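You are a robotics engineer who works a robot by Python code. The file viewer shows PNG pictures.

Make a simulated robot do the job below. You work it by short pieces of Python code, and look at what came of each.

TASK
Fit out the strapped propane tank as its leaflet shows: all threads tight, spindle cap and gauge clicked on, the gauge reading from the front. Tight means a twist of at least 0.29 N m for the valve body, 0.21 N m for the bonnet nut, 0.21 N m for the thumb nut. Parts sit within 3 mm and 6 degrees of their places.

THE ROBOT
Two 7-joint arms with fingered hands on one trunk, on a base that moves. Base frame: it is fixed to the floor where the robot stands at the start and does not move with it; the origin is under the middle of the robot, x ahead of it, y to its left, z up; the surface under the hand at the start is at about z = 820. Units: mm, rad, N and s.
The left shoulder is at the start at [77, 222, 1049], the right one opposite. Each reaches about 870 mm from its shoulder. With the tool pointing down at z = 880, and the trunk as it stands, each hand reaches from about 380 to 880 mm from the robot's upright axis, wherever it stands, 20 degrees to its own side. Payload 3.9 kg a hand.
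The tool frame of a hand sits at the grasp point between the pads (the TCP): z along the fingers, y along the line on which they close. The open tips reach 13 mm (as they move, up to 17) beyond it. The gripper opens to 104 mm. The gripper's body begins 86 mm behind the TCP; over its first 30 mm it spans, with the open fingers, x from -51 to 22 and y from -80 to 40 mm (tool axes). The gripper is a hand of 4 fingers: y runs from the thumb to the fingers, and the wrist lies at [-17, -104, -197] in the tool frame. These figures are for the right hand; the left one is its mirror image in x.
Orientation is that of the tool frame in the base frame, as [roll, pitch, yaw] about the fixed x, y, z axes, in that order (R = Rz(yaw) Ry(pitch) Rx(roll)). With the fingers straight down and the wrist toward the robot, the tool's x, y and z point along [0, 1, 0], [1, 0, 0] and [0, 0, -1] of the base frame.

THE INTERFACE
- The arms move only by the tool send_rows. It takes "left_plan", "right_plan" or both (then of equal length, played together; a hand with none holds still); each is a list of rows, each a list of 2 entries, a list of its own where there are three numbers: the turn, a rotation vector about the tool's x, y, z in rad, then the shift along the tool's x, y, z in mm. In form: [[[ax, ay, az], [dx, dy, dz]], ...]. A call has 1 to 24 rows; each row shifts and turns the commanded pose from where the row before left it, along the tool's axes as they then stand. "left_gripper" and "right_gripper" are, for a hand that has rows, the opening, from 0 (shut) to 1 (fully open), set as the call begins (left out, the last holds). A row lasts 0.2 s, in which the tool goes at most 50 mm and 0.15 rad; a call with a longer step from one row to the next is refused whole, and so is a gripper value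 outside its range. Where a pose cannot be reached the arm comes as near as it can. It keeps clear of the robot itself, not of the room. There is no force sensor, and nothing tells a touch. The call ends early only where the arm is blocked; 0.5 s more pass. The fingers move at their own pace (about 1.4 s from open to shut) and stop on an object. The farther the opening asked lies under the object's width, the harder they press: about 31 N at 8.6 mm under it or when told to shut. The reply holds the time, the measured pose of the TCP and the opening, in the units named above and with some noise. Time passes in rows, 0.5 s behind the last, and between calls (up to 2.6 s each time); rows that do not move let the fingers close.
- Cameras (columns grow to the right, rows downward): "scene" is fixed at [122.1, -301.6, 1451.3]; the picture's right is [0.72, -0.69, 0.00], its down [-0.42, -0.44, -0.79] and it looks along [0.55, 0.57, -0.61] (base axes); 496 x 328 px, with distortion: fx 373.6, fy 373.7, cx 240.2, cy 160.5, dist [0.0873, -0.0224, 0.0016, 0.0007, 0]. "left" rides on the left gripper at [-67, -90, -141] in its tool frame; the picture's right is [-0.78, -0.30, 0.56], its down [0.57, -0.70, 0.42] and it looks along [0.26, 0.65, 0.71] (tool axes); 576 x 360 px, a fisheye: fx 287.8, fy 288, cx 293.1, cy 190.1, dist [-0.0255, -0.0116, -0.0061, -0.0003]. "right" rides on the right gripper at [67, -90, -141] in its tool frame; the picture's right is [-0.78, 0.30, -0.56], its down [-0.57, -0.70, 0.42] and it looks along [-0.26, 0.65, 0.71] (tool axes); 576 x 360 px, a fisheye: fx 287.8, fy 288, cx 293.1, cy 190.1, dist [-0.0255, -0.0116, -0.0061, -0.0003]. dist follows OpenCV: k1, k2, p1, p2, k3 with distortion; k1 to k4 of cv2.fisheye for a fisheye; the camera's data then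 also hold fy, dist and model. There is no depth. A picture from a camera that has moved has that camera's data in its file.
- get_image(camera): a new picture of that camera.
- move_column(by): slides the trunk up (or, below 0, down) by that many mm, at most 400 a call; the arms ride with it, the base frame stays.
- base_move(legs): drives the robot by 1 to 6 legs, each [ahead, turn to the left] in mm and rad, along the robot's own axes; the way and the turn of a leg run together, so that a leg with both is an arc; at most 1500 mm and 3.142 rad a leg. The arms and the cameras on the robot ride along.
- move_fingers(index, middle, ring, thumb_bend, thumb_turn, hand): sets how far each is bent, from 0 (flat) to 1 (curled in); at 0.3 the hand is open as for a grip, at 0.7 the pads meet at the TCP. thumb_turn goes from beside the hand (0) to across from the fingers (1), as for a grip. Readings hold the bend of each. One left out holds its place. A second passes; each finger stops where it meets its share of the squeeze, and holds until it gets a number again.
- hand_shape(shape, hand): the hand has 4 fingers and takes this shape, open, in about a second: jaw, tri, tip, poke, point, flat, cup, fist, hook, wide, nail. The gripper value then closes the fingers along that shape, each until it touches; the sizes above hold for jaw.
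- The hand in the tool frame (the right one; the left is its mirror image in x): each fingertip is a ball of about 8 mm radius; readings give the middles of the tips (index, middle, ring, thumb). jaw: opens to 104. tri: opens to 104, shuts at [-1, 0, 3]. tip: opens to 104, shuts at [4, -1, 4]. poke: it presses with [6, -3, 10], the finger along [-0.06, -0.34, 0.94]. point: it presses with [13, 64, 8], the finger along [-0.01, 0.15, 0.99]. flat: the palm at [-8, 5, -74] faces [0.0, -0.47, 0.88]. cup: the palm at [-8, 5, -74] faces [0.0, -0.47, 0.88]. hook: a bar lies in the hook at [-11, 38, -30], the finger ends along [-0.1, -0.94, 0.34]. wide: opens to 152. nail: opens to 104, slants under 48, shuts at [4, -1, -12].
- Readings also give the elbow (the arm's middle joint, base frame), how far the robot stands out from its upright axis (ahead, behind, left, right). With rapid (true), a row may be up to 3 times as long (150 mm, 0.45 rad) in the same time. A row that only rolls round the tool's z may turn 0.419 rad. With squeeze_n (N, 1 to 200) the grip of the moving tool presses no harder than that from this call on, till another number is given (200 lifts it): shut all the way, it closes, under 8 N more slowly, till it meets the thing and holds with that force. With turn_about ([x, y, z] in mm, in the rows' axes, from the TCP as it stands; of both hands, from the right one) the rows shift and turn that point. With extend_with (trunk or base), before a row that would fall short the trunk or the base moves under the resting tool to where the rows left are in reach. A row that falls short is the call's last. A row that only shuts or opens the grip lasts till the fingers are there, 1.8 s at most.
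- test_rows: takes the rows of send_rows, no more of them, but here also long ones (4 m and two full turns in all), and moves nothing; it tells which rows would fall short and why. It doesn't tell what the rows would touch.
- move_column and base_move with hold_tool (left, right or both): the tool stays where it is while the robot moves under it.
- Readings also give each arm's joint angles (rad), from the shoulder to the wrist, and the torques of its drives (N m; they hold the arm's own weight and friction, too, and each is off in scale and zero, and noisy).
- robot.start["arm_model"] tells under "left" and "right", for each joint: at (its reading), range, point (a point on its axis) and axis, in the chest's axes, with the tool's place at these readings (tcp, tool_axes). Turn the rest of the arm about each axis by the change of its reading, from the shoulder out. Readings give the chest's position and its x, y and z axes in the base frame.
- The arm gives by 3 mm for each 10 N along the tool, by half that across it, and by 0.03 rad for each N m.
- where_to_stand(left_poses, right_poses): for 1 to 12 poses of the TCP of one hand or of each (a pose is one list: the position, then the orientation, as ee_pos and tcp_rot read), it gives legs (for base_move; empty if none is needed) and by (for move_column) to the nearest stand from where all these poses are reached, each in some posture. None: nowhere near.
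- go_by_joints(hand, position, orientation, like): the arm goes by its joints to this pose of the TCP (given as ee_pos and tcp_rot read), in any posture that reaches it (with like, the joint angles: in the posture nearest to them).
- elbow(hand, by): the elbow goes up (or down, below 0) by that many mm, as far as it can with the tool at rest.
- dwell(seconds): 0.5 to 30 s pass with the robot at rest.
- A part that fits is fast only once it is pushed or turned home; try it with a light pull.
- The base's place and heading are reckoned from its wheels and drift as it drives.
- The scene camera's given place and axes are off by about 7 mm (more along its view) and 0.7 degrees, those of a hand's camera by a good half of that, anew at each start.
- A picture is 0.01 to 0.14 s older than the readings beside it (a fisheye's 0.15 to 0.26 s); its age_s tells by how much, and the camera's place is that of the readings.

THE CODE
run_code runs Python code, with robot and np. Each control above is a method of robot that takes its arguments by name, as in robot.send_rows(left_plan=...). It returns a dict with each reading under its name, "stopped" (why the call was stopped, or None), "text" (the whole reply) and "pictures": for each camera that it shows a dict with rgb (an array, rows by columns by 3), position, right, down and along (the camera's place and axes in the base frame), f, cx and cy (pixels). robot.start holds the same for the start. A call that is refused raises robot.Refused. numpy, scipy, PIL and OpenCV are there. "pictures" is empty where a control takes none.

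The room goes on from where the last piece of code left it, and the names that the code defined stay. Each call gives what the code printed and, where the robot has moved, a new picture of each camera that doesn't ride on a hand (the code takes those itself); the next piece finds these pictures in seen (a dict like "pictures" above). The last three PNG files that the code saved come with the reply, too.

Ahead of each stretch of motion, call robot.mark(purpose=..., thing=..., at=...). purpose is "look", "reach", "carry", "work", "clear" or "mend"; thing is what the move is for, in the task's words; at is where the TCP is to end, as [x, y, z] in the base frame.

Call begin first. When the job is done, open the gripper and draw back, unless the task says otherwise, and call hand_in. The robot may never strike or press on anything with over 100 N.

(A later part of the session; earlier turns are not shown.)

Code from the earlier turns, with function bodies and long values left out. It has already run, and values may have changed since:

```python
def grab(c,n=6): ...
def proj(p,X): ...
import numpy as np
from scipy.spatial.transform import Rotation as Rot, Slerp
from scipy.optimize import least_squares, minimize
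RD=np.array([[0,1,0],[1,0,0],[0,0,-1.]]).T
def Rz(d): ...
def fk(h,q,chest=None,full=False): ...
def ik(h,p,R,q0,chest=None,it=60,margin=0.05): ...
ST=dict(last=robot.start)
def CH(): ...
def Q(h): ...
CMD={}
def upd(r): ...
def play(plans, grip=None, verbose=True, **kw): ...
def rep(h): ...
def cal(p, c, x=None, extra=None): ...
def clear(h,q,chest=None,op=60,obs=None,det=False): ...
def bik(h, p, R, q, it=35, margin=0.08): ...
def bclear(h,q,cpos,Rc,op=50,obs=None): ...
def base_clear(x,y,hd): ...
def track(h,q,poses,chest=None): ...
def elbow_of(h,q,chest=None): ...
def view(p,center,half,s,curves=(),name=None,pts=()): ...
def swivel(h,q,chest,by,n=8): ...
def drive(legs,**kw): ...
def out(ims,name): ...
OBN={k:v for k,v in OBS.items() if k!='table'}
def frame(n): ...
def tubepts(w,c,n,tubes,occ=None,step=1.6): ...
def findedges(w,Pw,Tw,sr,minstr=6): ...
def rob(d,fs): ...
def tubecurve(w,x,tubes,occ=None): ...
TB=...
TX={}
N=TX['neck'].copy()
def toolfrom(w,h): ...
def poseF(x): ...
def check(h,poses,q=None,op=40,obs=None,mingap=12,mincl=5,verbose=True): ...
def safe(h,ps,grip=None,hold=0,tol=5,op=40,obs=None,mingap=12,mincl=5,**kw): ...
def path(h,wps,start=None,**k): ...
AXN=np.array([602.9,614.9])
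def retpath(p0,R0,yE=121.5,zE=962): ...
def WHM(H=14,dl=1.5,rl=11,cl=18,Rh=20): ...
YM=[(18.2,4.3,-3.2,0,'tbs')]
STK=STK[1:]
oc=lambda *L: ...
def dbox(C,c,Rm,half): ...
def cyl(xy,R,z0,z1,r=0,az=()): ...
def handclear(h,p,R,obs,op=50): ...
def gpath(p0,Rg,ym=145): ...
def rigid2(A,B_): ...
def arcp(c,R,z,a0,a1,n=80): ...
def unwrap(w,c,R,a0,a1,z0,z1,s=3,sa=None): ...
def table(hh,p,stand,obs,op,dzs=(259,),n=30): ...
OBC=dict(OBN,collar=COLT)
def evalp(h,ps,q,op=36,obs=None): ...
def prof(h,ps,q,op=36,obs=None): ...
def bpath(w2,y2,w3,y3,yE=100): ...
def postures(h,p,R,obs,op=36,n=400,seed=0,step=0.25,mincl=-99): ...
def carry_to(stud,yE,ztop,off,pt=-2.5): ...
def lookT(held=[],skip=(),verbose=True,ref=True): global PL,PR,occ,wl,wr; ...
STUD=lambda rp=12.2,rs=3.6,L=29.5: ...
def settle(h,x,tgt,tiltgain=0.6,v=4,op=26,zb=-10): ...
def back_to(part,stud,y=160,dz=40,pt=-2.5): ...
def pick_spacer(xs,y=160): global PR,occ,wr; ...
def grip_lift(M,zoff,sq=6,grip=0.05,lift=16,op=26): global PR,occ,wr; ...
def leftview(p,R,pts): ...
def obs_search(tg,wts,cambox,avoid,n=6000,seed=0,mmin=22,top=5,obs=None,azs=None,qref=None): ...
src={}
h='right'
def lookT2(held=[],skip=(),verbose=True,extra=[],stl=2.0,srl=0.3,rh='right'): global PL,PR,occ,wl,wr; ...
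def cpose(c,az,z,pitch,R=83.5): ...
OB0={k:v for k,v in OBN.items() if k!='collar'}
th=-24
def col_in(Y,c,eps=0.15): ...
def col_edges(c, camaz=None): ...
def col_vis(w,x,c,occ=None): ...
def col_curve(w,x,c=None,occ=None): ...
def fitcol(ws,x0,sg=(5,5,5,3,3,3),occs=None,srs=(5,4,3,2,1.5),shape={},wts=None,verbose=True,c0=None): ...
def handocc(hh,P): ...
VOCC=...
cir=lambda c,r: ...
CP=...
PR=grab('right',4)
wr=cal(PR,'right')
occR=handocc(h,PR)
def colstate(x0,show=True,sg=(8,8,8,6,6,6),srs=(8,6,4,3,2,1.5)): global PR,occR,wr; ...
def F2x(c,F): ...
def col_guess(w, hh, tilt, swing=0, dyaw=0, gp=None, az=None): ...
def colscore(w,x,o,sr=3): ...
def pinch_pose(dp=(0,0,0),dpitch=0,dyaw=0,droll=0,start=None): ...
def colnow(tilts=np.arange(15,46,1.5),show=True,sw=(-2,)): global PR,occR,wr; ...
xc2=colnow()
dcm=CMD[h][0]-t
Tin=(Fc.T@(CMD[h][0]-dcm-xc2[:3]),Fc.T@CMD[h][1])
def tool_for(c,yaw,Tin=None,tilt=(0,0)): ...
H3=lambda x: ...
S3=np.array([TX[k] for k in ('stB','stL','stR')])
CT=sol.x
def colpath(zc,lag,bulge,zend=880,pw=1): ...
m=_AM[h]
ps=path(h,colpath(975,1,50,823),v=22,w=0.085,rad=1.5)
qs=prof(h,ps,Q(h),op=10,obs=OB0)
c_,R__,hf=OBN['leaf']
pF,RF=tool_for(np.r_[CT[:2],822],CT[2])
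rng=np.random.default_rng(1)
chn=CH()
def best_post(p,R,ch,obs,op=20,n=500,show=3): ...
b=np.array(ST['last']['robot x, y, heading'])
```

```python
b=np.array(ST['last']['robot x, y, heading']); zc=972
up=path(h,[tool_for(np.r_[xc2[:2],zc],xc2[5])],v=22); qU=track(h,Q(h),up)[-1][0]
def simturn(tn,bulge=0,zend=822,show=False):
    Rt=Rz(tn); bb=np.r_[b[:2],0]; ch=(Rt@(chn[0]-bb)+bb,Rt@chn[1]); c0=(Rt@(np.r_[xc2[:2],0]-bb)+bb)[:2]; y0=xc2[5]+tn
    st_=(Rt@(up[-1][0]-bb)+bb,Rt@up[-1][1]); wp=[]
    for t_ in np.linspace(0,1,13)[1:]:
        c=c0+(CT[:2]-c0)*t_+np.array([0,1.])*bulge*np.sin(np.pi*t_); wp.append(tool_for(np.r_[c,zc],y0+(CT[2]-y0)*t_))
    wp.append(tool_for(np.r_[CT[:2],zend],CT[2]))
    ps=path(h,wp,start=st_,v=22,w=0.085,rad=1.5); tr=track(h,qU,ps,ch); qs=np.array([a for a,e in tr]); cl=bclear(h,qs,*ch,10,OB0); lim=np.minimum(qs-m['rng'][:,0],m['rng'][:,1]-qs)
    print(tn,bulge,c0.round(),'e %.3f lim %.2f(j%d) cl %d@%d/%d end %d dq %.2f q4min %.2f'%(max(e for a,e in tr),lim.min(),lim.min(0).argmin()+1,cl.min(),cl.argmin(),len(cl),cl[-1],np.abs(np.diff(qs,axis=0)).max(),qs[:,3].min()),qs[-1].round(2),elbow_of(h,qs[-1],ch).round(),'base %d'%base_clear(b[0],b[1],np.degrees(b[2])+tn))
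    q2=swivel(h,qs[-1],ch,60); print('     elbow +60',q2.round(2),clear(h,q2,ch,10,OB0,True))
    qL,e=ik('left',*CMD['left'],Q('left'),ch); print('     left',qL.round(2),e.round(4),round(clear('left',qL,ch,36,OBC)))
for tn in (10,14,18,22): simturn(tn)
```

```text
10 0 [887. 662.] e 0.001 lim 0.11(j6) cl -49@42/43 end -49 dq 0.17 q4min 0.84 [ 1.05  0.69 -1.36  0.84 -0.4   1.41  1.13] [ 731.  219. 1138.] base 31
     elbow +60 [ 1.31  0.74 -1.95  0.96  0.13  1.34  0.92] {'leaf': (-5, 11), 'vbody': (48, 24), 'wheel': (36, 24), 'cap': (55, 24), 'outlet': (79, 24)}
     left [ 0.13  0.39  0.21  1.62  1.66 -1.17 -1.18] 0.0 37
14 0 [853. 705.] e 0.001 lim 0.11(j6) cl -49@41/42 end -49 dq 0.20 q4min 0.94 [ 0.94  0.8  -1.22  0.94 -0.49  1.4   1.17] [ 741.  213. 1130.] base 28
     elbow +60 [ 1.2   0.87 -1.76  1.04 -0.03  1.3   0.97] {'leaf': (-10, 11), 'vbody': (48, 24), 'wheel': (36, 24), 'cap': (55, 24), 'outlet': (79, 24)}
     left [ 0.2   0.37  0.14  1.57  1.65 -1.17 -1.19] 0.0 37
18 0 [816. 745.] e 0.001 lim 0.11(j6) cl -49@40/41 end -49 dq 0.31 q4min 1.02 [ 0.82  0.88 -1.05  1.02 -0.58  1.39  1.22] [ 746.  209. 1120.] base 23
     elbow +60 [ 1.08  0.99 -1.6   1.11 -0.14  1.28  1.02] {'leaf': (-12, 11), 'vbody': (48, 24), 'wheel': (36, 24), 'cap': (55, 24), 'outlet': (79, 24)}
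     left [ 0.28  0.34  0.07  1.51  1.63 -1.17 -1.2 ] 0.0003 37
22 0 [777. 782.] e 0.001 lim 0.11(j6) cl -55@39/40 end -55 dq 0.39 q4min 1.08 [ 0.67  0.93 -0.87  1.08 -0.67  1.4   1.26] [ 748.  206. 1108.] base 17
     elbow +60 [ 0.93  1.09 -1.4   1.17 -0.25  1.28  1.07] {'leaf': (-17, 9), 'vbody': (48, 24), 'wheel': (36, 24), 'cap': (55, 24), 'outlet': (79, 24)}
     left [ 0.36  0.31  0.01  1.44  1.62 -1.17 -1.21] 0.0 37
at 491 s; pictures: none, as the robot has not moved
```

```python
def simturn2(tn,eb,zend=822,first=False):
    Rt=Rz(tn); bb=np.r_[b[:2],0]; ch=(Rt@(chn[0]-bb)+bb,Rt@chn[1]); c0=(Rt@(np.r_[xc2[:2],0]-bb)+bb)[:2]; y0=xc2[5]+tn
    st_=(Rt@(up[-1][0]-bb)+bb,Rt@up[-1][1]); wp=[]
    for t_ in np.linspace(0,1,13)[1:]:
        c=c0+(CT[:2]-c0)*t_; wp.append(tool_for(np.r_[c,zc],y0+(CT[2]-y0)*t_))
    ps=path(h,wp,start=st_,v=22,w=0.085,rad=1.5); q0=swivel(h,qU,ch,eb) if first else qU
    qa=np.array([a for a,e in track(h,q0,ps,ch)]); q1=qa[-1] if first else swivel(h,qa[-1],ch,eb)
    p2=path(h,[tool_for(np.r_[CT[:2],zend],CT[2])],start=ps[-1],v=15); qb=np.array([a for a,e in track(h,q1,p2,ch)])
    OL={'leaf':OBN['leaf']}; qs=np.vstack([qa,qb]); lim=np.minimum(qs-m['rng'][:,0],m['rng'][:,1]-qs)
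    print(tn,eb,first,'carry cl %d dq %.2f'%(bclear(h,qa,*ch,10,OL).min(),np.abs(np.diff(qa,axis=0)).max()),'top',q1.round(2),'end leaf',[round(clear(h,a,ch,10,OL)) for a in qb[-3:]],qb[-1].round(2),'lim %.2f(j%d)'%(lim.min(),lim.min(0).argmin()+1))
for tn in (10,14,18):
    for eb in (90,120,150):
        for first in (False,True): simturn2(tn,eb,first=first)
```

```text
10 90 False carry cl 28 dq 0.17 top [ 1.61  0.94 -1.99  1.22  0.17  1.34  1.1 ] end leaf [16, 6, 1] [ 1.35  0.73 -2.03  0.97  0.2   1.34  0.89] lim 0.11(j6)
10 90 True carry cl 6 dq 0.70 top [ 1.06  0.78 -0.95  1.04 -0.66  1.5   1.51] end leaf [-58, -57, -57] [ 0.93  0.61 -1.04  0.78 -0.7   1.49  1.22] lim 0.03(j3)
10 120 False carry cl 28 dq 0.17 top [ 1.76  0.89 -2.25  1.25  0.38  1.36  0.97] end leaf [34, 24, 19] [ 1.47  0.69 -2.27  1.02  0.42  1.35  0.78] lim 0.11(j6)
10 120 True carry cl 6 dq 0.70 top [ 1.06  0.78 -0.95  1.04 -0.66  1.5   1.51] end leaf [-58, -57, -57] [ 0.93  0.61 -1.04  0.78 -0.7   1.49  1.22] lim 0.03(j3)
10 150 False carry cl 28 dq 0.17 top [ 1.9   0.8  -2.51  1.29  0.6   1.41  0.85] end leaf [49, 41, 37] [ 1.58  0.62 -2.5   1.06  0.64  1.39  0.68] lim 0.06(j3)
10 150 True carry cl 6 dq 0.70 top [ 1.06  0.78 -0.95  1.04 -0.66  1.5   1.51] end leaf [-58, -57, -57] [ 0.93  0.61 -1.04  0.78 -0.7   1.49  1.22] lim 0.03(j3)
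14 90 False carry cl 31 dq 0.20 top [ 1.51  1.08 -1.85  1.29  0.05  1.31  1.15] end leaf [14, 4, 0] [ 1.27  0.87 -1.9   1.06  0.08  1.3   0.92] lim 0.11(j6)
14 90 True carry cl 4 dq 0.94 top [ 0.97  0.88 -0.86  1.13 -0.68  1.48  1.54] end leaf [-50, -49, -48] [ 0.84  0.72 -0.95  0.89 -0.73  1.47  1.25] lim 0.03(j3)
14 120 False carry cl 31 dq 0.20 top [ 1.67  1.05 -2.11  1.32  0.24  1.31  1.04] end leaf [31, 21, 16] [ 1.4   0.85 -2.13  1.1   0.29  1.3   0.82] lim 0.11(j6)
14 120 True carry cl 4 dq 0.94 top [ 0.97  0.88 -0.86  1.13 -0.68  1.48  1.54] end leaf [-50, -49, -48] [ 0.84  0.72 -0.95  0.89 -0.73  1.47  1.25] lim 0.03(j3)
14 150 False carry cl 31 dq 0.20 top [ 1.83  0.99 -2.37  1.35  0.43  1.34  0.91] end leaf [45, 38, 34] [ 1.52  0.79 -2.36  1.14  0.49  1.32  0.71] lim 0.11(j6)
14 150 True carry cl 4 dq 0.94 top [ 0.97  0.88 -0.86  1.13 -0.68  1.48  1.54] end leaf [-50, -49, -48] [ 0.84  0.72 -0.95  0.89 -0.73  1.47  1.25] lim 0.03(j3)
18 90 False carry cl 27 dq 0.31 top [ 1.38  1.21 -1.69  1.35 -0.06  1.29  1.21] end leaf [10, 1, -3] [ 1.16  1.   -1.74  1.13 -0.03  1.27  0.96] lim 0.11(j6)
18 90 True carry cl 5 dq 0.81 top [ 0.87  0.98 -0.78  1.21 -0.68  1.47  1.56] end leaf [-49, -50, -51] [ 0.75  0.82 -0.88  0.99 -0.73  1.45  1.27] lim 0.03(j3)
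18 120 False carry cl 27 dq 0.31 top [ 1.56  1.2  -1.96  1.38  0.11  1.29  1.1 ] end leaf [27, 18, 13] [ 1.3   0.99 -1.99  1.17  0.16  1.26  0.86] lim 0.11(j6)
18 120 True carry cl 5 dq 0.81 top [ 0.87  0.98 -0.78  1.21 -0.68  1.47  1.56] end leaf [-49, -50, -51] [ 0.75  0.82 -0.88  0.99 -0.73  1.45  1.27] lim 0.03(j3)
18 150 False carry cl 27 dq 0.31 top [ 1.74  1.16 -2.23  1.41  0.28  1.3   0.98] end leaf [42, 34, 30] [ 1.44  0.95 -2.23  1.21  0.35  1.27  0.75] lim 0.11(j6)
18 150 True carry cl 5 dq 0.81 top [ 0.87  0.98 -0.78  1.21 -0.68  1.47  1.56] end leaf [-49, -50, -51] [ 0.75  0.82 -0.88  0.99 -0.73  1.45  1.27] lim 0.03(j3)
at 491 s; pictures: none, as the robot has not moved
```

```python
up=path(h,[tool_for(np.r_[xc2[:2],zc]+dcm,xc2[5])],v=16); print(len(up),up[-1][0])
safe(h,up,hold=0,op=10,obs=OB0)
cl_=CMD['left']
r=drive([[0,0.244]],hold_tool='left'); CMD['left']=cl_; rep('left')
print(ST['last'][h+'_fingertips'])
xc3=colnow(tilts=np.arange(27,42,1.5),sw=(0,2))
PL=grab('left',3); wl=cal(PL,'left'); view(wl,(400,130),130,4,[col_curve(wl,xc3,CP,None),np.vstack([tubecurve(wl,TX[n],TB[n]) for n in TB])],name='b.png');
```

```text
9 [ 878.78607531  576.45107907 1082.91430806]
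right t 493.2 pos [ 880.   575.8 1084. ] err [ 1.2 -0.7  1.1] rot err [ 0.2 -0.1  0.1] w 0.0 q [ 1.53  0.32 -1.56  1.07  0.62 -1.9   1.99]
left t 496.2 pos [478.3 784.9 902.5] err [148.2 -36.8  -2.3] rot err [ -0.1   0.  -14. ] w 35.6 q [ 0.19  0.36  0.15  1.59  1.63 -1.18 -1.18]
right t 496.2 pos [ 772.   713.8 1083.9] err [0.7 0.9 1. ] rot err [0.  0.2 0.2] w 0.0 q [ 1.54  0.32 -1.57  1.08  0.64 -1.89  2.  ]
[260.5  195.9    0.91] [257.2, 198.1, 1228.1] None
left t 496.2 pos [478.3 784.9 902.5] err [ 1.7 -2.9 -2.3] rot err [-0.1  0.  -0.1] w 35.6 q [ 0.19  0.36  0.15  1.59  1.63 -1.18 -1.18]
[[7.4, 7.8, 3.9], [-10.7, 6.6, 5.0], [-29.7, -3.7, -64.4], [0.2, -7.7, 2.6]]
collar [ 854.98  701.72  971.95    0.3    -0.38 -163.45] {} ['349/378']
tips r,az,z [[76.3, -31.0, 111.6], [76.1, -17.3, 110.6], [89.3, -24.9, 104.7]]
lowest [931.5 579.7 970.7] rel to tool [32.1  1.2  2.3]
at 496 s; pictures: scene, a.png, b.png
```

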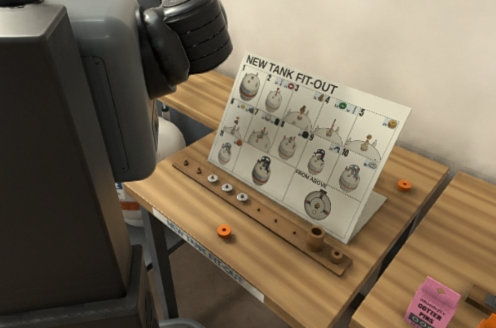

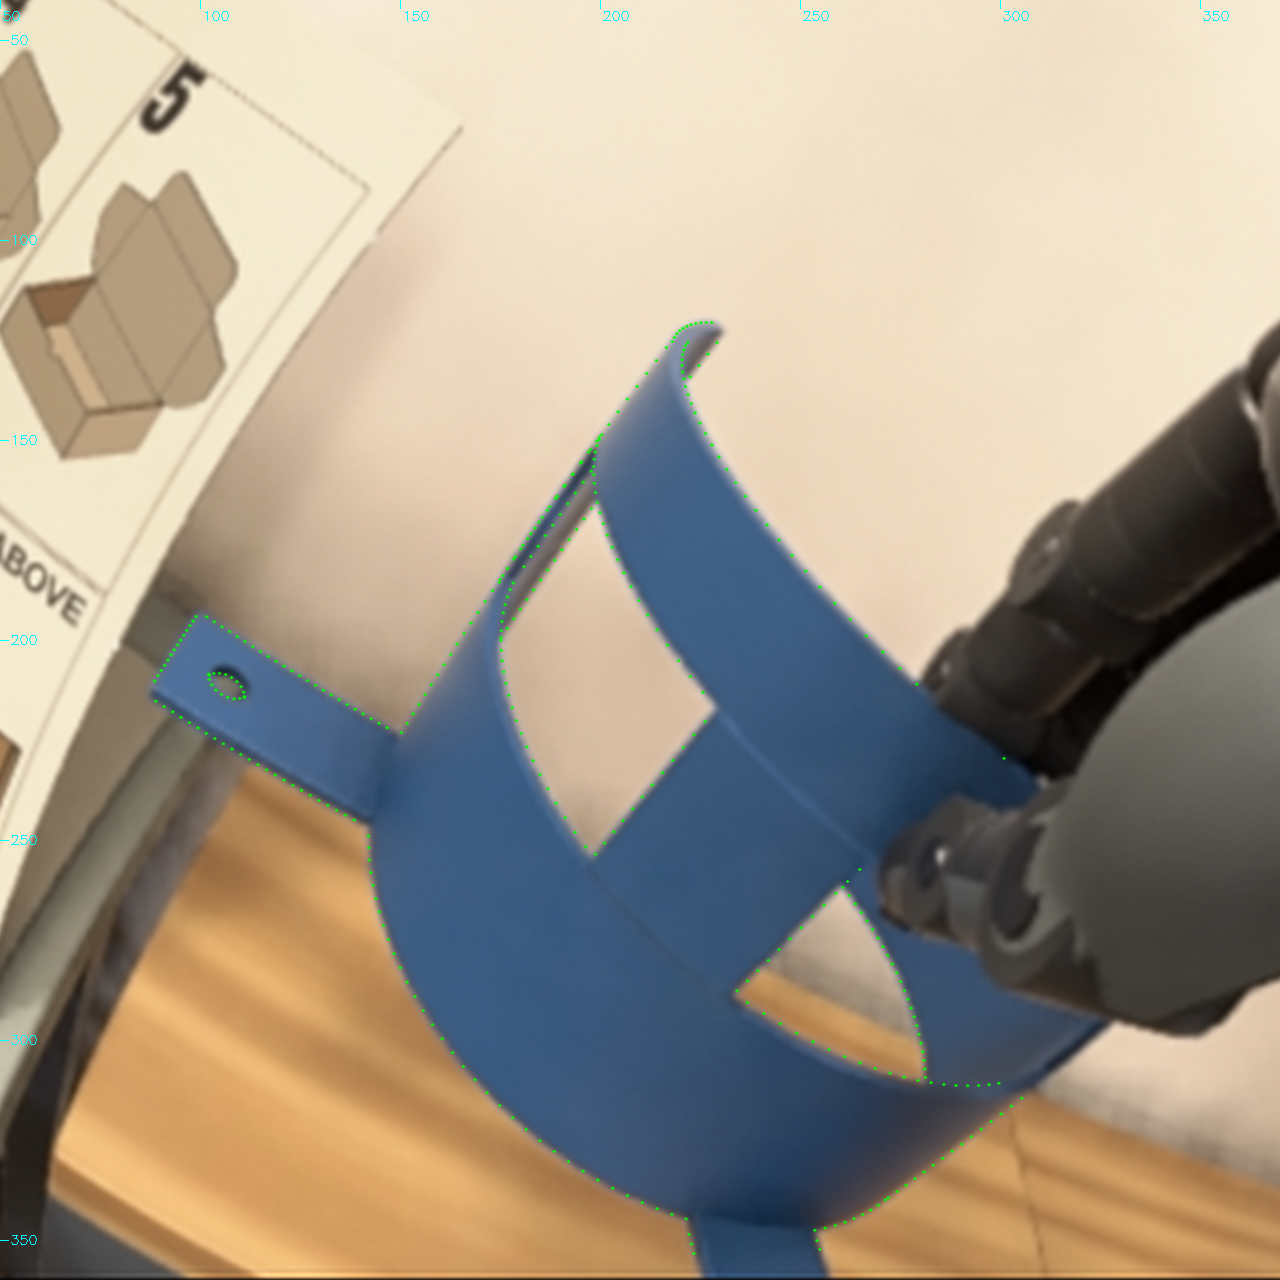

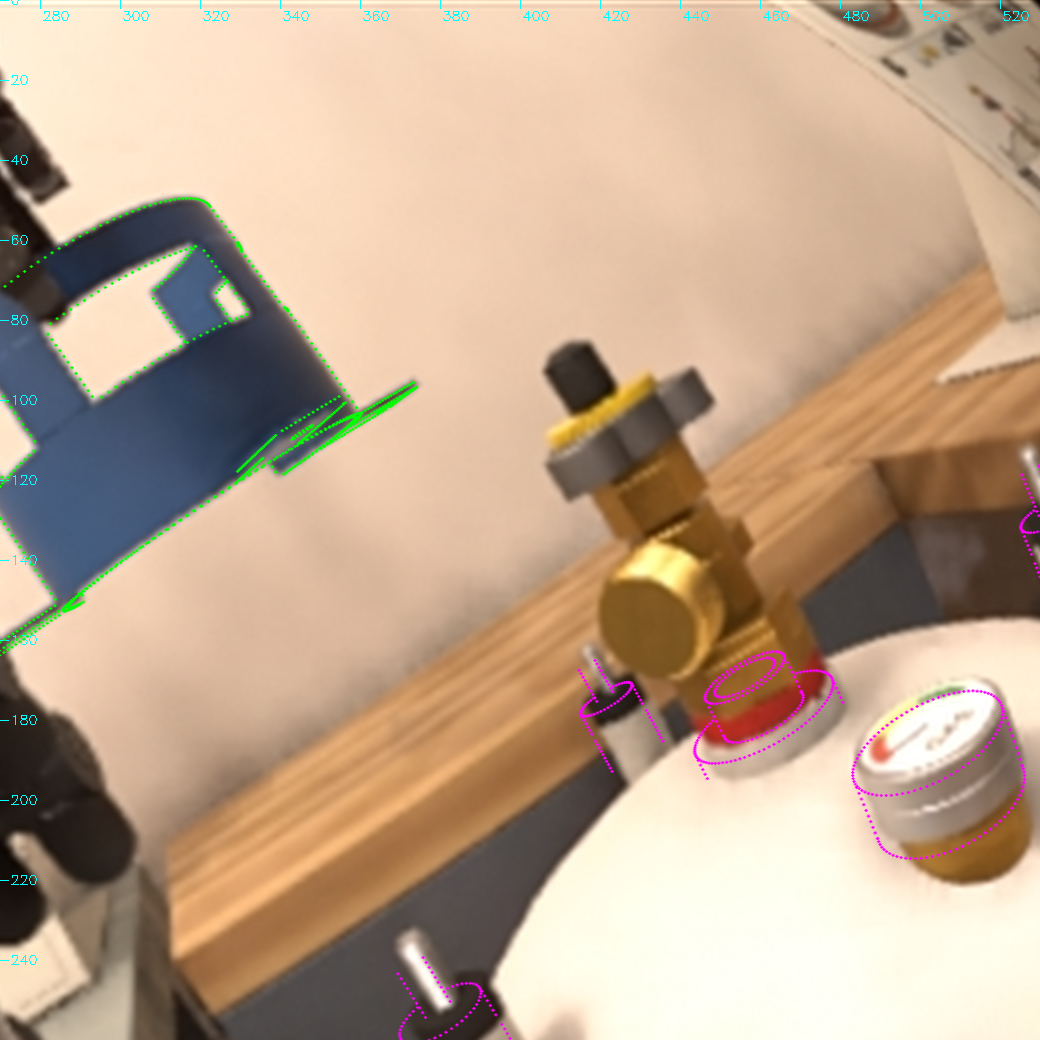

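```python
def setTin(x,w):
    global Tin,dcm
    t,R_=toolfrom(w,h); Fc=poseF(x); dcm=CMD[h][0]-t; Tin=(Fc.T@(t-x[:3]),Fc.T@CMD[h][1])
setTin(xc3,wr); print(dcm)
wp=[]
for t_ in np.linspace(0,1,13)[1:]:
    c=xc3[:2]+(CT[:2]-xc3[:2])*t_; wp.append(tool_for(np.r_[c,zc],xc3[5]+(CT[2]-xc3[5])*t_))
ps=path(h,wp,v=22,w=0.085,rad=1.5); print(len(ps)); ok,qe=check(h,ps,op=10,obs=OB0); assert ok
for a in np.array_split(np.arange(len(ps)),2):
    safe(h,[ps[i] for i in a],op=10,obs=OB0); print(clear(h,Q(h),None,10,OB0,True))
print(ST['last'][h+'_fingertips'],ST['last'][h+'_elbow'])
xc4=colnow(tilts=np.arange(27,42,1.5),sw=(0,2))
PL=grab('left',3); wl=cal(PL,'left'); view(wl,(400,130),130,4,[col_curve(wl,xc4,CP,None),np.vstack([tubecurve(wl,TX[n],TB[n]) for n in TB])],name='b.png');
```

```text
[-1.02249384 -0.50340728 -0.5063731 ]
35
OK  e 0.001 lim 0.11(j6) cl 30@23 gap 171 dq 0.20 q4min 1.15 q6min 0.04 [ 1.1   0.96 -1.13  1.15 -0.46  1.43  1.43] 
right t 500.4 pos [ 705.6  575.3 1083.8] err [-0.1 -0.7  0.8] rot err [-0.5  0.1  0.3] w 0.0 q [ 1.29  1.56 -1.62  2.26 -0.16 -0.47  1.8 ]
{'leaf': (74, 15)}
right t 504.3 pos [ 681.7  580.6 1085.4] err [ 1.8 -1.6  2.4] rot err [ 0.2 -0.3  0.3] w 0.0 q [ 1.1   0.97 -1.13  1.15 -0.46  1.44  1.43]
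{'leaf': (38, 9)}
[[6.8, 7.0, 4.1], [-10.7, 6.6, 5.0], [-29.7, -3.7, -64.4], [-0.3, -7.6, 2.7]] [761.2, 196.7, 1189.9]
collar [608.78 616.12 968.91  -1.97   0.73   0.02] {} ['339/380']
tips r,az,z [[76.4, -30.5, 111.7], [75.1, -17.2, 111.3], [88.2, -24.3, 104.9]]
lowest [568.5 752.2 965.8] rel to tool [34.2  0.8  4.1]
at 504 s; pictures: scene, a.png, b.png
```

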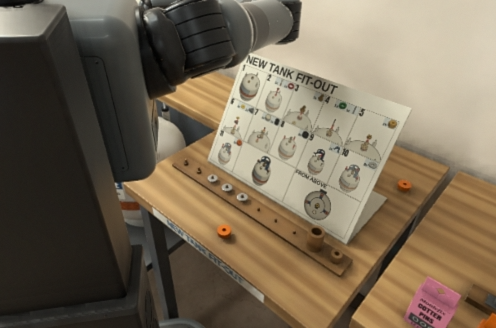

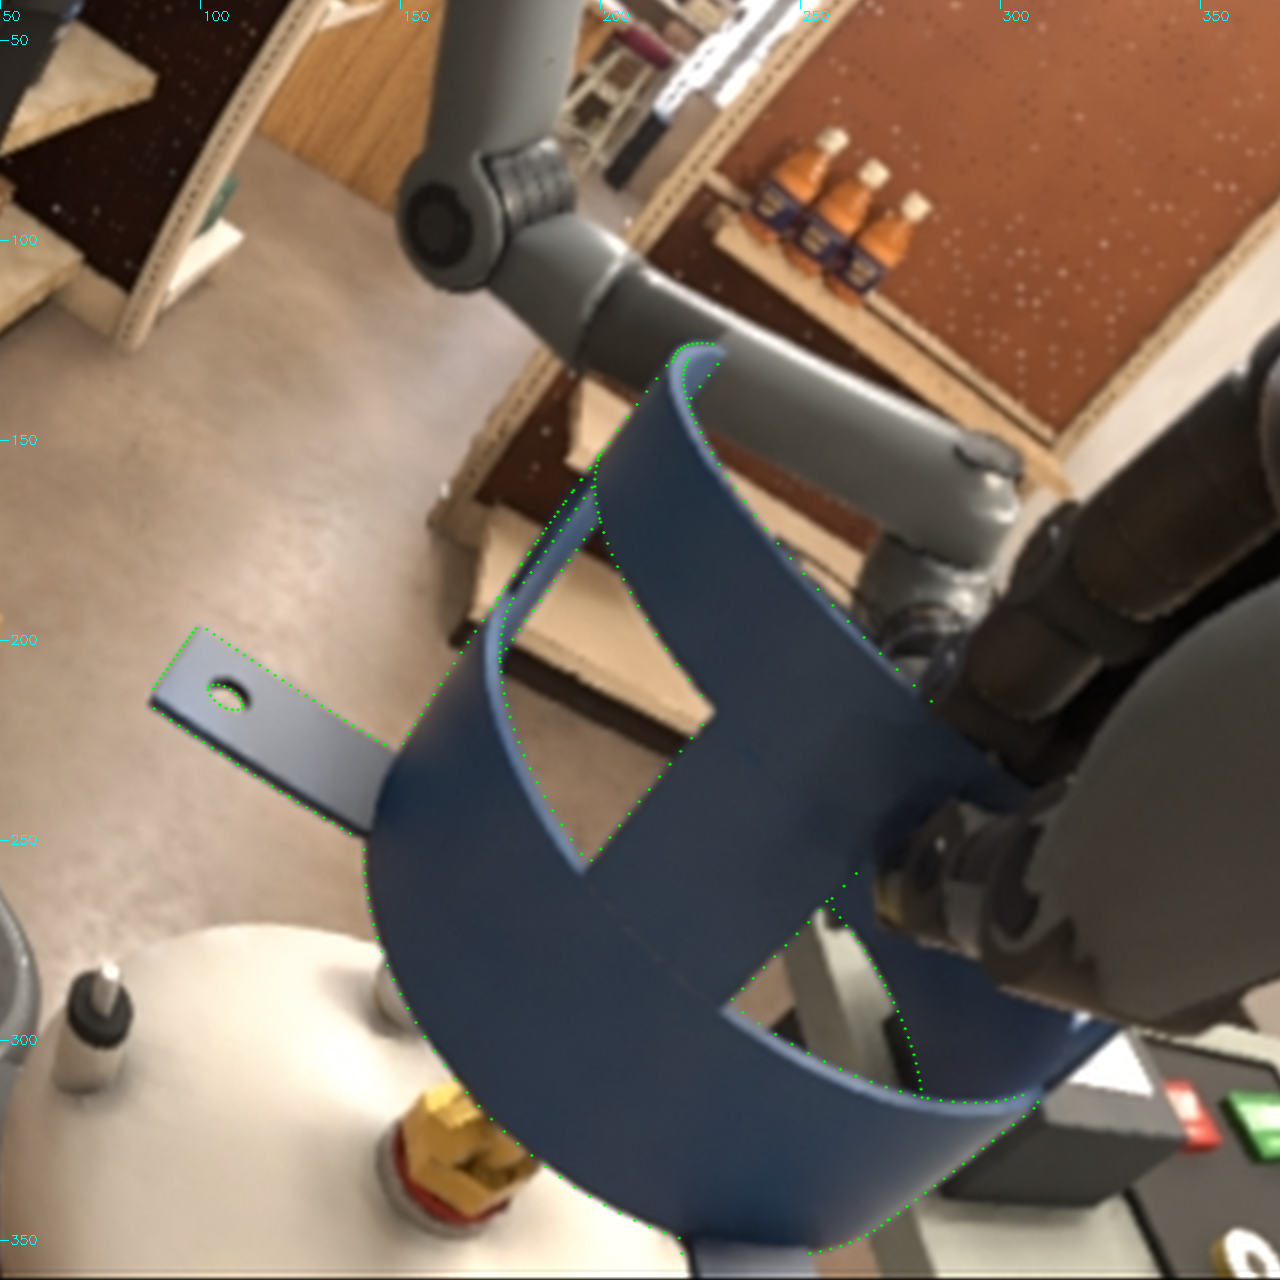

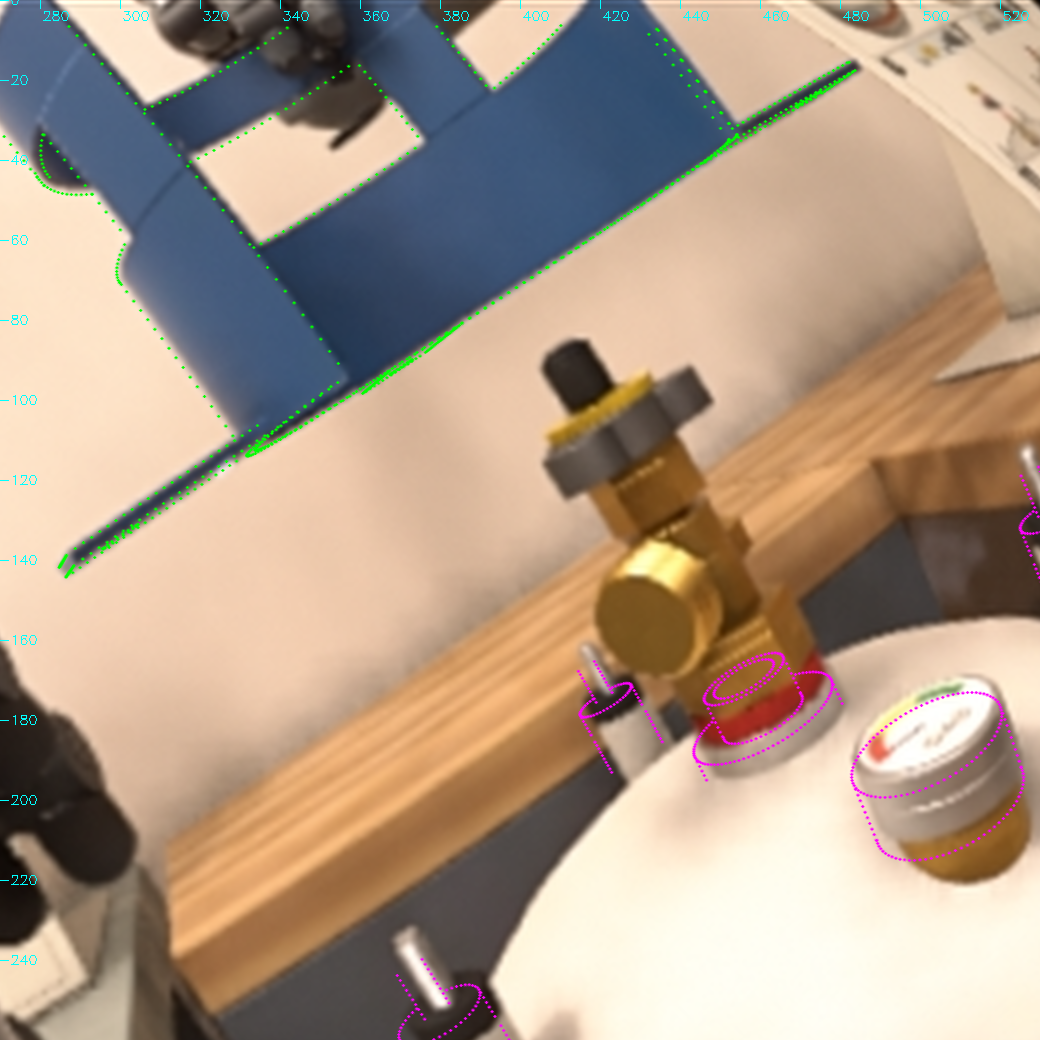

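```python
def tankM(): return [(TX[n],TB[n]) for n in TB if n!='neck']+[(N,STK),(np.r_[AXN,925.4],YM)]
def lookC(x0,srs=(6,4,3,2,1.5,1.5),new=True,show=True,xl0=None,xr0=None):
    global PL,PR,wl,wr,XL,XR,occL,occR
    if new: robot.get_image(camera='left'); PL,PR=grab('left',3),grab('right',3)
    w0=[cal(PL,'left'),cal(PR,'right')]; occL,occR=handocc('left',PL),handocc('right',PR); oh=(np.vstack([occL[0],occR[0]]),np.r_[occL[1],occR[1]])
    oa=(np.vstack([oh[0],VOCC[0]]),np.r_[oh[1],VOCC[1]]); z=np.array([0,0,1.]); Fz=frame(z)
    p0=np.r_[XL if xl0 is None else xl0,XR if xr0 is None else xr0,x0]; x=p0.copy(); sg=np.r_[[.3]*3,[2]*3,[.3]*3,[3]*3,8,8,8,4,4,4]
    for sr in srs:
        D=[]
        for i in (0,1):
            w=cal(w0[i],'left',x[6*i:6*i+6]); xc_=x[12:]; F=poseF(xc_)
            vis,caz=col_vis(w,xc_,CP,oa); P,T,K=col_edges(CP,caz); P,T=P[vis],T[vis]; dc=(P,)+findedges(w,xc_[:3]+P@F.T,T@F.T,sr)
            PT=[(c,tubepts(w,c,z,tb,oh)) for c,tb in tankM()]; Pw=np.vstack([c+a[0]@Fz.T for c,a in PT]); Tw=np.vstack([a[1]@Fz.T for c,a in PT])
            Pc=(Pw-xc_[:3])@F; d=(w['position']-xc_[:3])@F-Pc; d/=np.linalg.norm(d,axis=1)[:,None]; v=~col_in(Pc[:,None]+d[:,None]*np.arange(0,260,1.)[:,None],CP,-1.0).any(1)
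            D.append((dc,(Pw[v],)+findedges(w,Pw[v],Tw[v],sr)))
        def rs(x):
            o=[]; F=poseF(x[12:])
            for i,(dc,dt) in enumerate(D):
                w=cal(w0[i],'left',x[6*i:6*i+6]); o.append(((proj(w,x[12:15]+dc[0]@F.T)-dc[1])*dc[2]).sum(1)); o.append(((proj(w,dt[0])-dt[1])*dt[2]).sum(1))
            return o
        W=[a[3] for d in D for a in d]
        x=least_squares(lambda x:np.concatenate([(x-p0)/sg]+[rob(d,sr/3)*w_ for d,w_ in zip(rs(x),W)]),x,max_nfev=10).x
    XL,XR=x[:6],x[6:12]; wl,wr=cal(w0[0],'left',XL),cal(w0[1],'left',XR); xc_=x[12:]
    print('XL',XL.round(2),'XR',XR.round(2),['%d/%d'%(((np.abs(d)<.6)&(w_>0)).sum(),len(d)) for d,w_ in zip(rs(x),W)])
    t,R_=toolfrom(wr,'right'); F=poseF(xc_)
    print('collar',xc_.round(2),'rel',np.degrees(Rot.from_matrix(R_.T@F@(RD.T@Rz(180-th)).T).as_rotvec()).round(1),'tips z',((t+np.array(ST['last']['right_fingertips'])[[0,1,3]]@R_.T-xc_[:3])@F)[:,2].round(1)); print('holes-studs (B,L,R)',(H3(xc_)-S3).round(1).tolist())
    if show:
        cv=lambda w:[col_curve(w,xc_,CP,oa),np.vstack([tubecurve(w,c,t_,oh) for c,t_ in tankM()])]
        out([view(wl,(440,165),125,4,cv(wl)),view(wr,(190,235),125,4,cv(wr))],'a.png')
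    return xc_
def predC(x,w,p_old,R_old):
    # collar pose after the commanded pose went from (p_old,R_old) to CMD
    p,R=CMD['right']; D_=R@R_old.T; return F2x(p+D_@(x[:3]-p_old),D_@poseF(x))
r=upd(robot.elbow(hand=h,by=150)); rep(h); print(ST['last'][h+'_elbow'],r['stopped'])
XL=np.zeros(6); XR=np.zeros(6)
xc5=lookC(xc4,srs=(8,6,4,3,2,1.5))
setTin(xc5,wr); ps=path(h,[tool_for(np.r_[CT[:2],822]+dcm,CT[2])],v=15); qs=prof(h,ps,Q(h),op=10,obs={'leaf':OBN['leaf']}); print(qs[-1])
```

```text
right t 506.4 pos [ 680.8  581.8 1083.6] err [ 0.9 -0.4  0.6] rot err [0.2 0.1 0.3] w 0.0 q [ 1.82  0.97 -2.36  1.33  0.43  1.38  0.91]
[740.2, 232.5, 1340.3] None
XL [-0.35 -0.25  0.12 -0.52  1.54 -2.53] XR [-0.21 -0.4  -0.06  0.93 -0.53  5.65] ['560/776', '493/740', '326/373', '184/376']
collar [604.85 620.27 967.86  -1.96   0.33  -0.01] rel [34.1  0.2  4.2] tips z [111.8 110.5 104.9]
holes-studs (B,L,R) [[2.4, 0.7, 130.3], [6.5, 5.4, 124.8], [-1.8, 6.0, 126.1]]
[117. 107.  98.  89.  80.  70.  61.  53.  45.  34.  30.] [683. 579. 934.] {'leaf': (30, 11)} [ 739.  275. 1237.]
[ 1.48483474  0.74775976 -2.35787338  1.04483249  0.48950729  1.4274937   0.71033597]
at 506 s; pictures: scene
```

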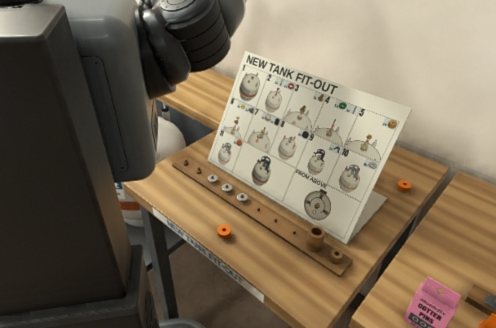

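```python
po,Ro=CMD[h]
ps=path(h,[tool_for(np.r_[CT[:2],935]+dcm,CT[2],tilt=(0.3,0)),tool_for(np.r_[CT[:2],864]+dcm,CT[2],tilt=(0.3,0))],v=12,w=0.02,rad=1); print(len(ps))
safe(h,ps,hold=2,op=10,obs=OB0); print(clear(h,Q(h),None,10,OB0,True))
xc6=lookC(predC(xc5,wr,po,Ro),srs=(8,6,4,3,2,1.5))
```

```text
10
right t 508.9 pos [683.  579.3 977. ] err [-0.1  0.2  1. ] rot err [ 0.2  0.1 -0. ] w 0.0 q [ 1.48  0.87 -2.17  1.11  0.32  1.4   0.83]
{'leaf': (43, 11), 'wheel': (65, 24), 'cap': (69, 24)}
XL [-0.2  -0.31  0.09  0.49  2.29 -1.88] XR [-0.14 -0.47 -0.12  2.08  0.6   5.82] ['536/701', '469/719', '287/364', '81/239']
collar [603.81 615.94 861.87  -0.31   0.37   1.29] rel [34.8  0.3  4.7] tips z [112.8 111.7 105.9]
holes-studs (B,L,R) [[1.4, -0.8, 20.6], [2.5, 0.5, 19.3], [-0.0, 1.2, 20.9]]
at 509 s; pictures: scene
```

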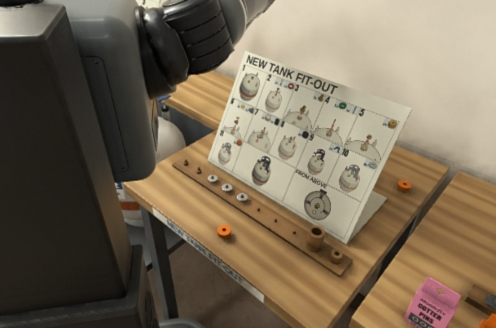

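View /workdir/runs/start0/a.png

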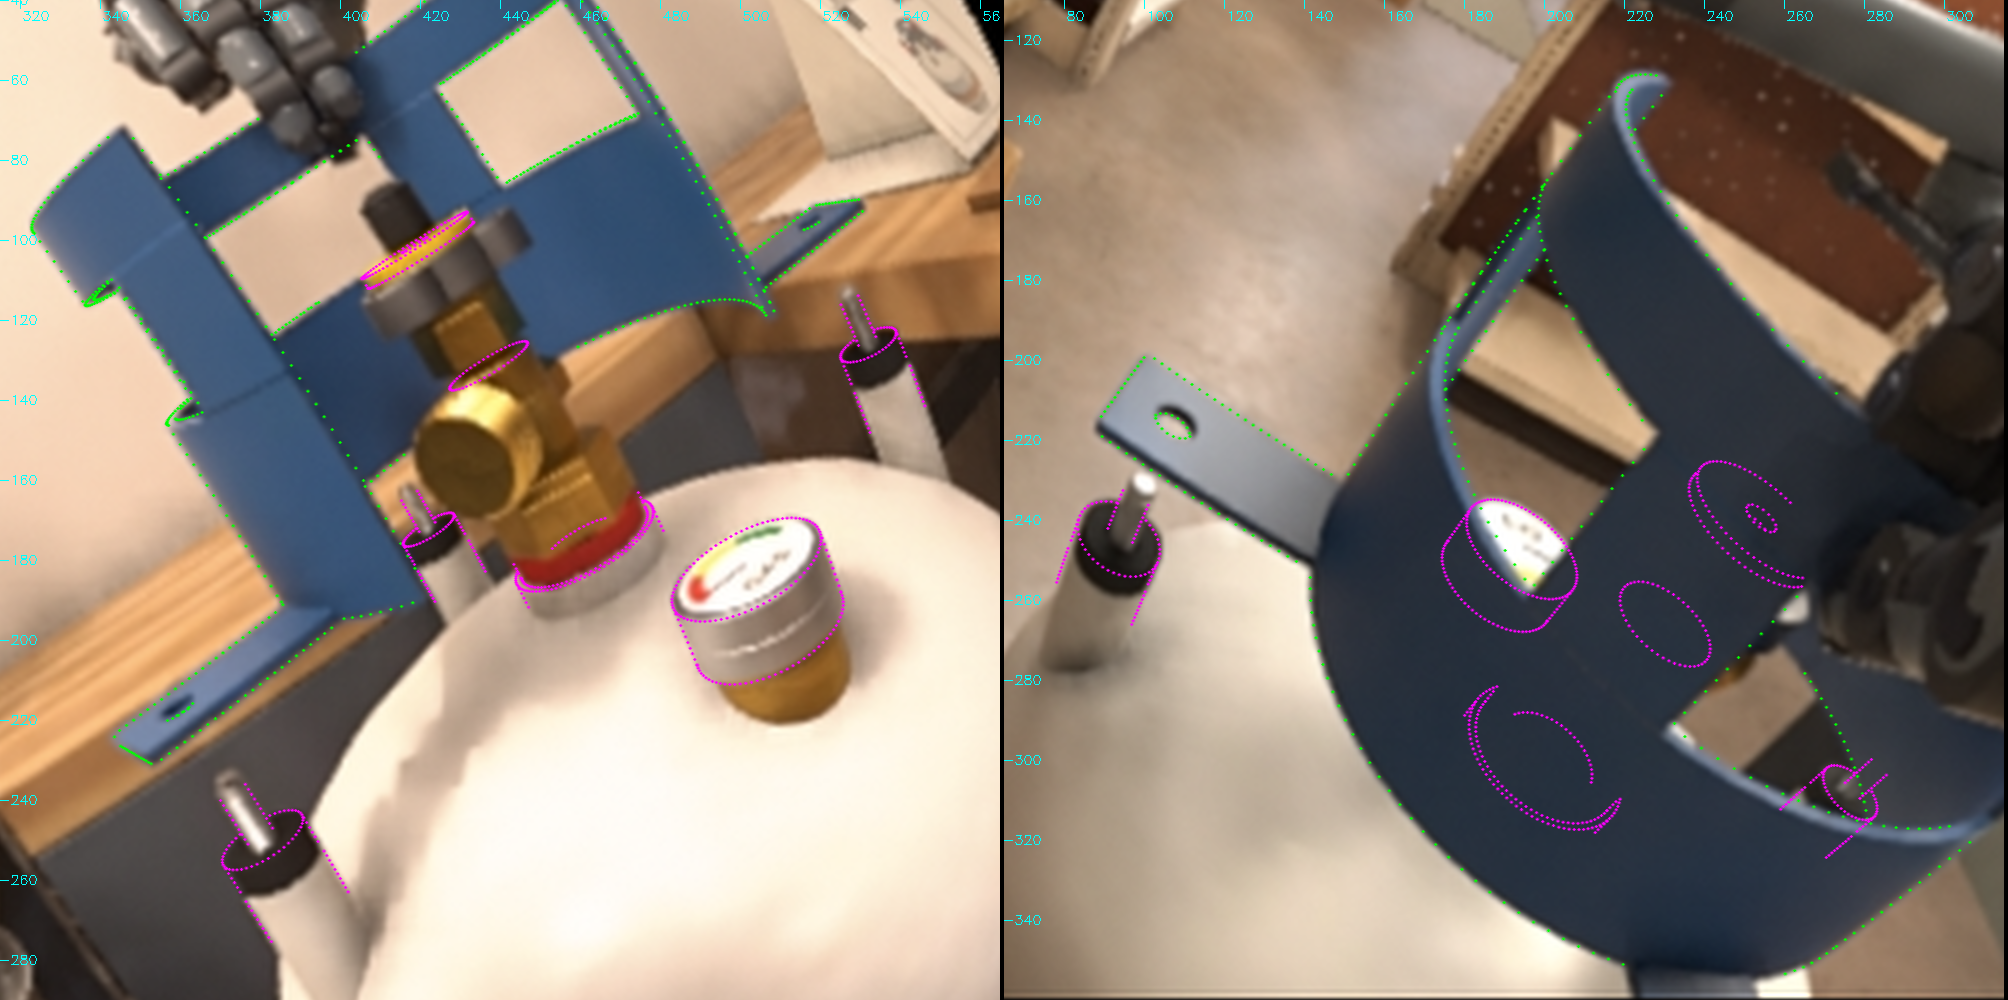

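```python
print(ST['last'][h+'_elbow'])
r=upd(robot.elbow(hand=h,by=35)); rep(h); print(ST['last'][h+'_elbow'],r['stopped'])
def stepC(x,z,tilt=None,gain=1.0,v=4,hold=2,dxy=(0,0),dyaw=0):
    global po,Ro
    po,Ro=CMD[h]; Fd=poseF(np.r_[0,0,0,x[3:5] if tilt is None else tilt,x[5]+gain*(CT[2]+dyaw-x[5])]); D_=Fd@poseF(x).T
    c=np.r_[x[:2]+gain*(CT[:2]+dxy-x[:2]),z]; t=toolfrom(wr,h)[0]
    safe(h,path(h,[(po+(c+D_@(t-x[:3])-t),D_@Ro)],v=v,w=0.01),hold=hold,op=10,obs=OB0); print(clear(h,Q(h),None,10,OB0,True))
    return F2x(c,Fd)
xc6b=lookC(xc6,show=False)
xc7=lookC(stepC(xc6b,848.5))
```

```text
[752.5, 249.2, 1248.7]
right t 510.0 pos [683.1 579.2 977.1] err [-0.   0.1  1.1] rot err [-0.   0.4  0.3] w 0.0 q [ 1.66  0.75 -2.53  1.16  0.63  1.47  0.68]
[732.1, 280.3, 1283.7] None
XL [-0.16 -0.37  0.01  0.8   2.69 -2.3 ] XR [-0.17 -0.58 -0.16  2.71  1.32  6.94] ['547/706', '458/710', '278/366', '67/232']
collar [601.76 614.72 862.45   0.24   0.55   1.84] rel [34.3  0.4  4.5] tips z [113.2 112.1 106.4]
holes-studs (B,L,R) [[-0.7, -0.8, 19.9], [-0.7, -0.9, 19.8], [-0.9, -0.2, 22.0]]
BAD e 0.000 lim 0.03(j3) cl 54@4 gap 225 dq 0.01 q4min 1.12 q6min 1.46 [ 1.62  0.73 -2.53  1.12  0.64  1.47  0.66] 
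Traceback (most recent call last):
  File "code291", line 10, in <module>
    xc7=lookC(stepC(xc6b,848.5))
              ~~~~~^^^^^^^^^^^^
  File "code291", line 7, in stepC
    safe(h,path(h,[(po+(c+D_@(t-x[:3])-t),D_@Ro)],v=v,w=0.01),hold=hold,op=10,obs=OB0); print(clear(h,Q(h),None,10,OB0,True))
    ~~~~^^^^^^^^^^^^^^^^^^^^^^^^^^^^^^^^^^^^^^^^^^^^^^^^^^^^^^^^^^^^^^^^^^^^^^^^^^^^^^
AssertionError: path refused by my check
at 510 s; pictures: scene
```

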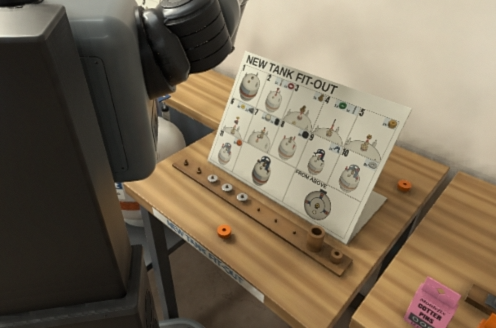

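```python
def stepC(x,z,tilt=None,gain=1.0,v=4,hold=2,dxy=(0,0),dyaw=0):
    global po,Ro
    po,Ro=CMD[h]; Fd=poseF(np.r_[0,0,0,x[3:5] if tilt is None else tilt,x[5]+gain*(CT[2]+dyaw-x[5])]); D_=Fd@poseF(x).T
    c=np.r_[x[:2]+gain*(CT[:2]+dxy-x[:2]),z]; t=toolfrom(wr,h)[0]
    ps=path(h,[(po+(c+D_@(t-x[:3])-t),D_@Ro)],v=v,w=0.01); ev=evalp(h,ps,Q(h),op=10,obs=OB0); assert ev['e']<3e-3 and ev['cl']>12,ev
    r=play({h:ps+[ps[-1]]*hold}); print(clear(h,Q(h),None,10,OB0,True))
    return F2x(c,Fd)
xc7=lookC(stepC(xc6b,848.5,gain=.7))
```

```text
right t 512.1 pos [683.3 579.  962.5] err [-0.4 -0.6  0.5] rot err [-0.2  0.4  0.3] w 0.0 q [ 1.56  0.78 -2.39  1.1   0.51  1.44  0.73]
{'leaf': (47, 11), 'vbody': (71, 24), 'wheel': (55, 24), 'cap': (63, 24)}
XL [-0.12 -0.42  0.02  1.24  2.73 -2.04] XR [-0.13 -0.7  -0.15  3.11 -0.85  5.26] ['530/667', '453/704', '286/361', '98/211']
collar [604.07 613.43 848.5   -0.12   0.83   1.68] rel [34.6  0.4  4.9] tips z [113.1 111.9 106.2]
holes-studs (B,L,R) [[1.7, -2.4, 6.7], [2.0, -2.2, 5.0], [1.1, -1.4, 8.6]]
at 512 s; pictures: scene
```

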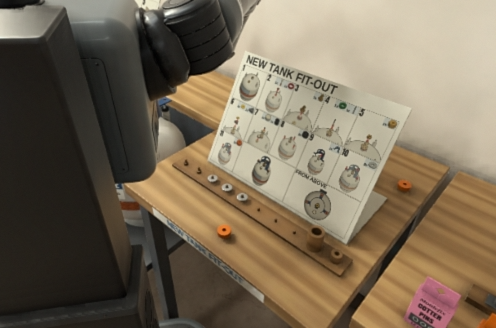

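View /workdir/runs/start0/a.png

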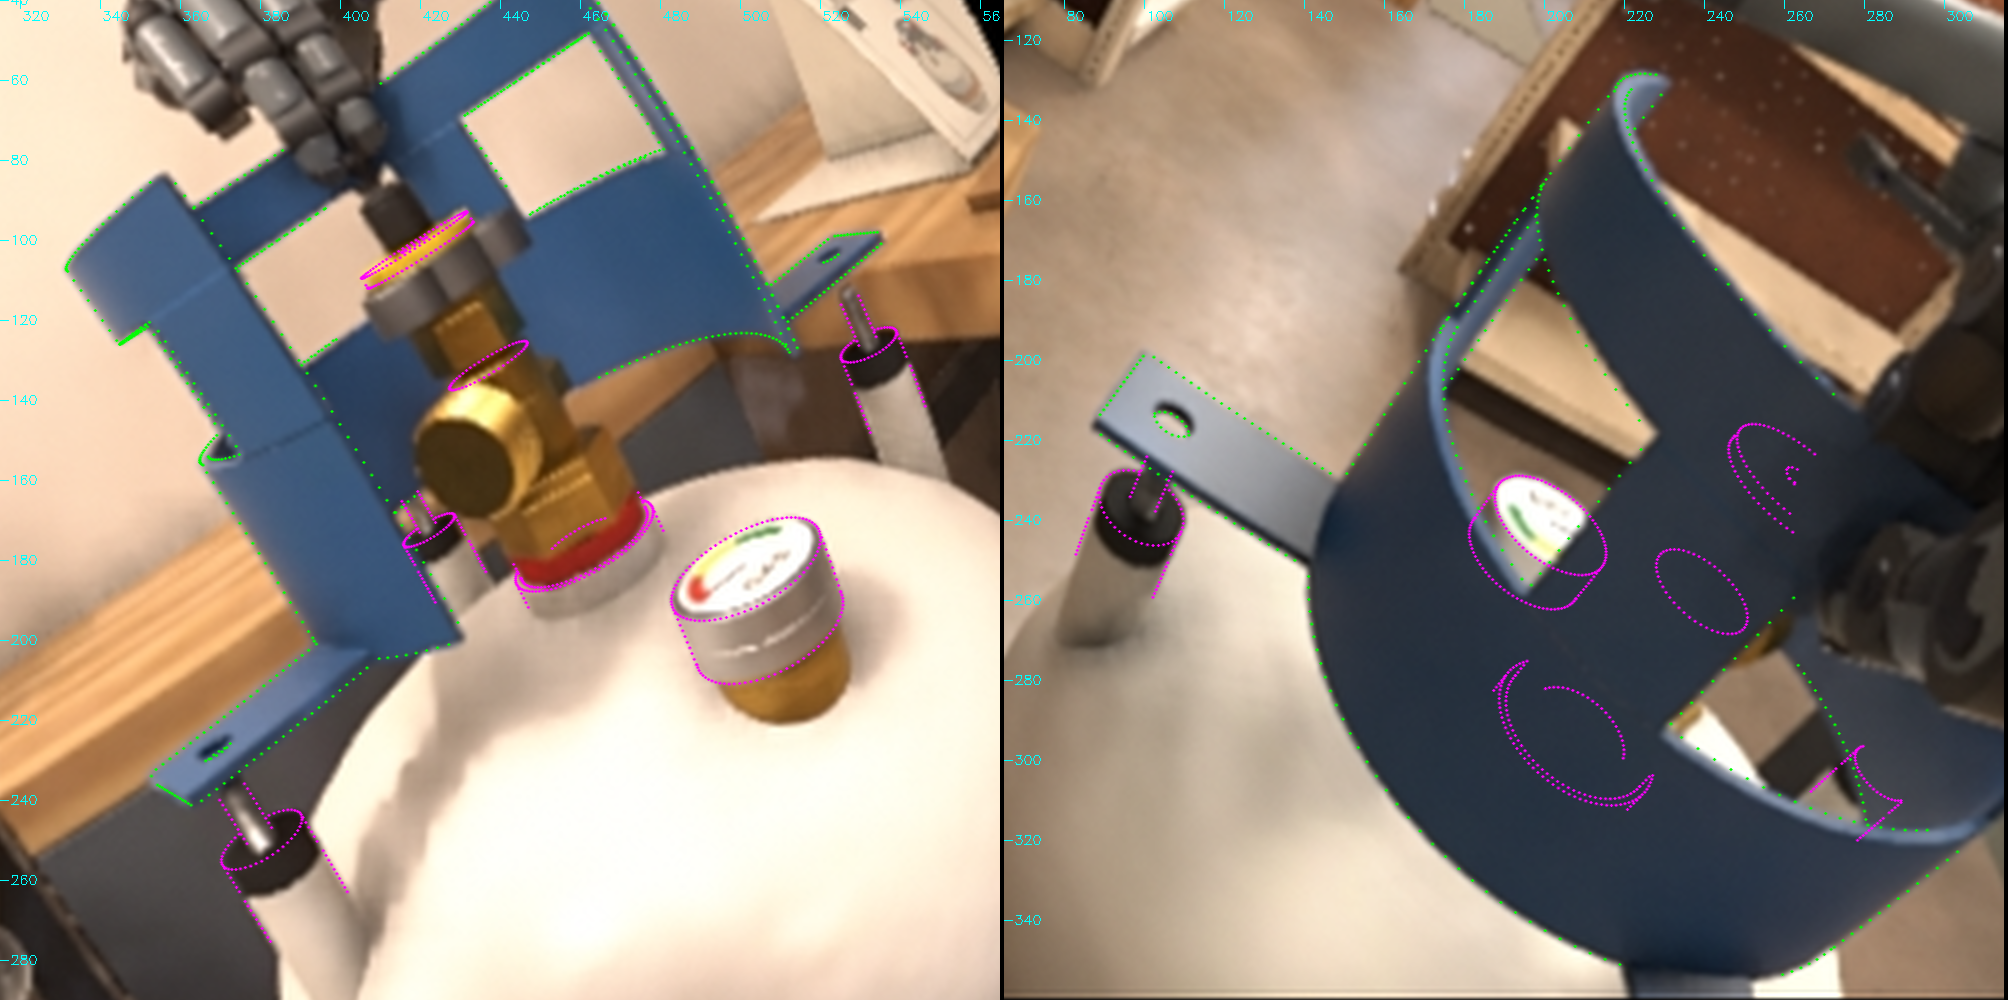

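```python
def feetview(x,name='b.png'):
    Hh=H3(x); ims=[]
    for w,i in ((wl,1),(wl,2),(wr,2)):
        c=np.r_[S3[i][:2],(S3[i][2]+Hh[i][2])/2]; hp=Hh[i]+[0,0,3]
        ims.append(view(w,c,22,13,[cir(hp,5.4),cir(np.r_[S3[i][:2],hp[2]],3.75),cir(S3[i],3.2)]))
    out(ims,name)
feetview(xc7)
```

```text
at 512 s; pictures: b.png
```

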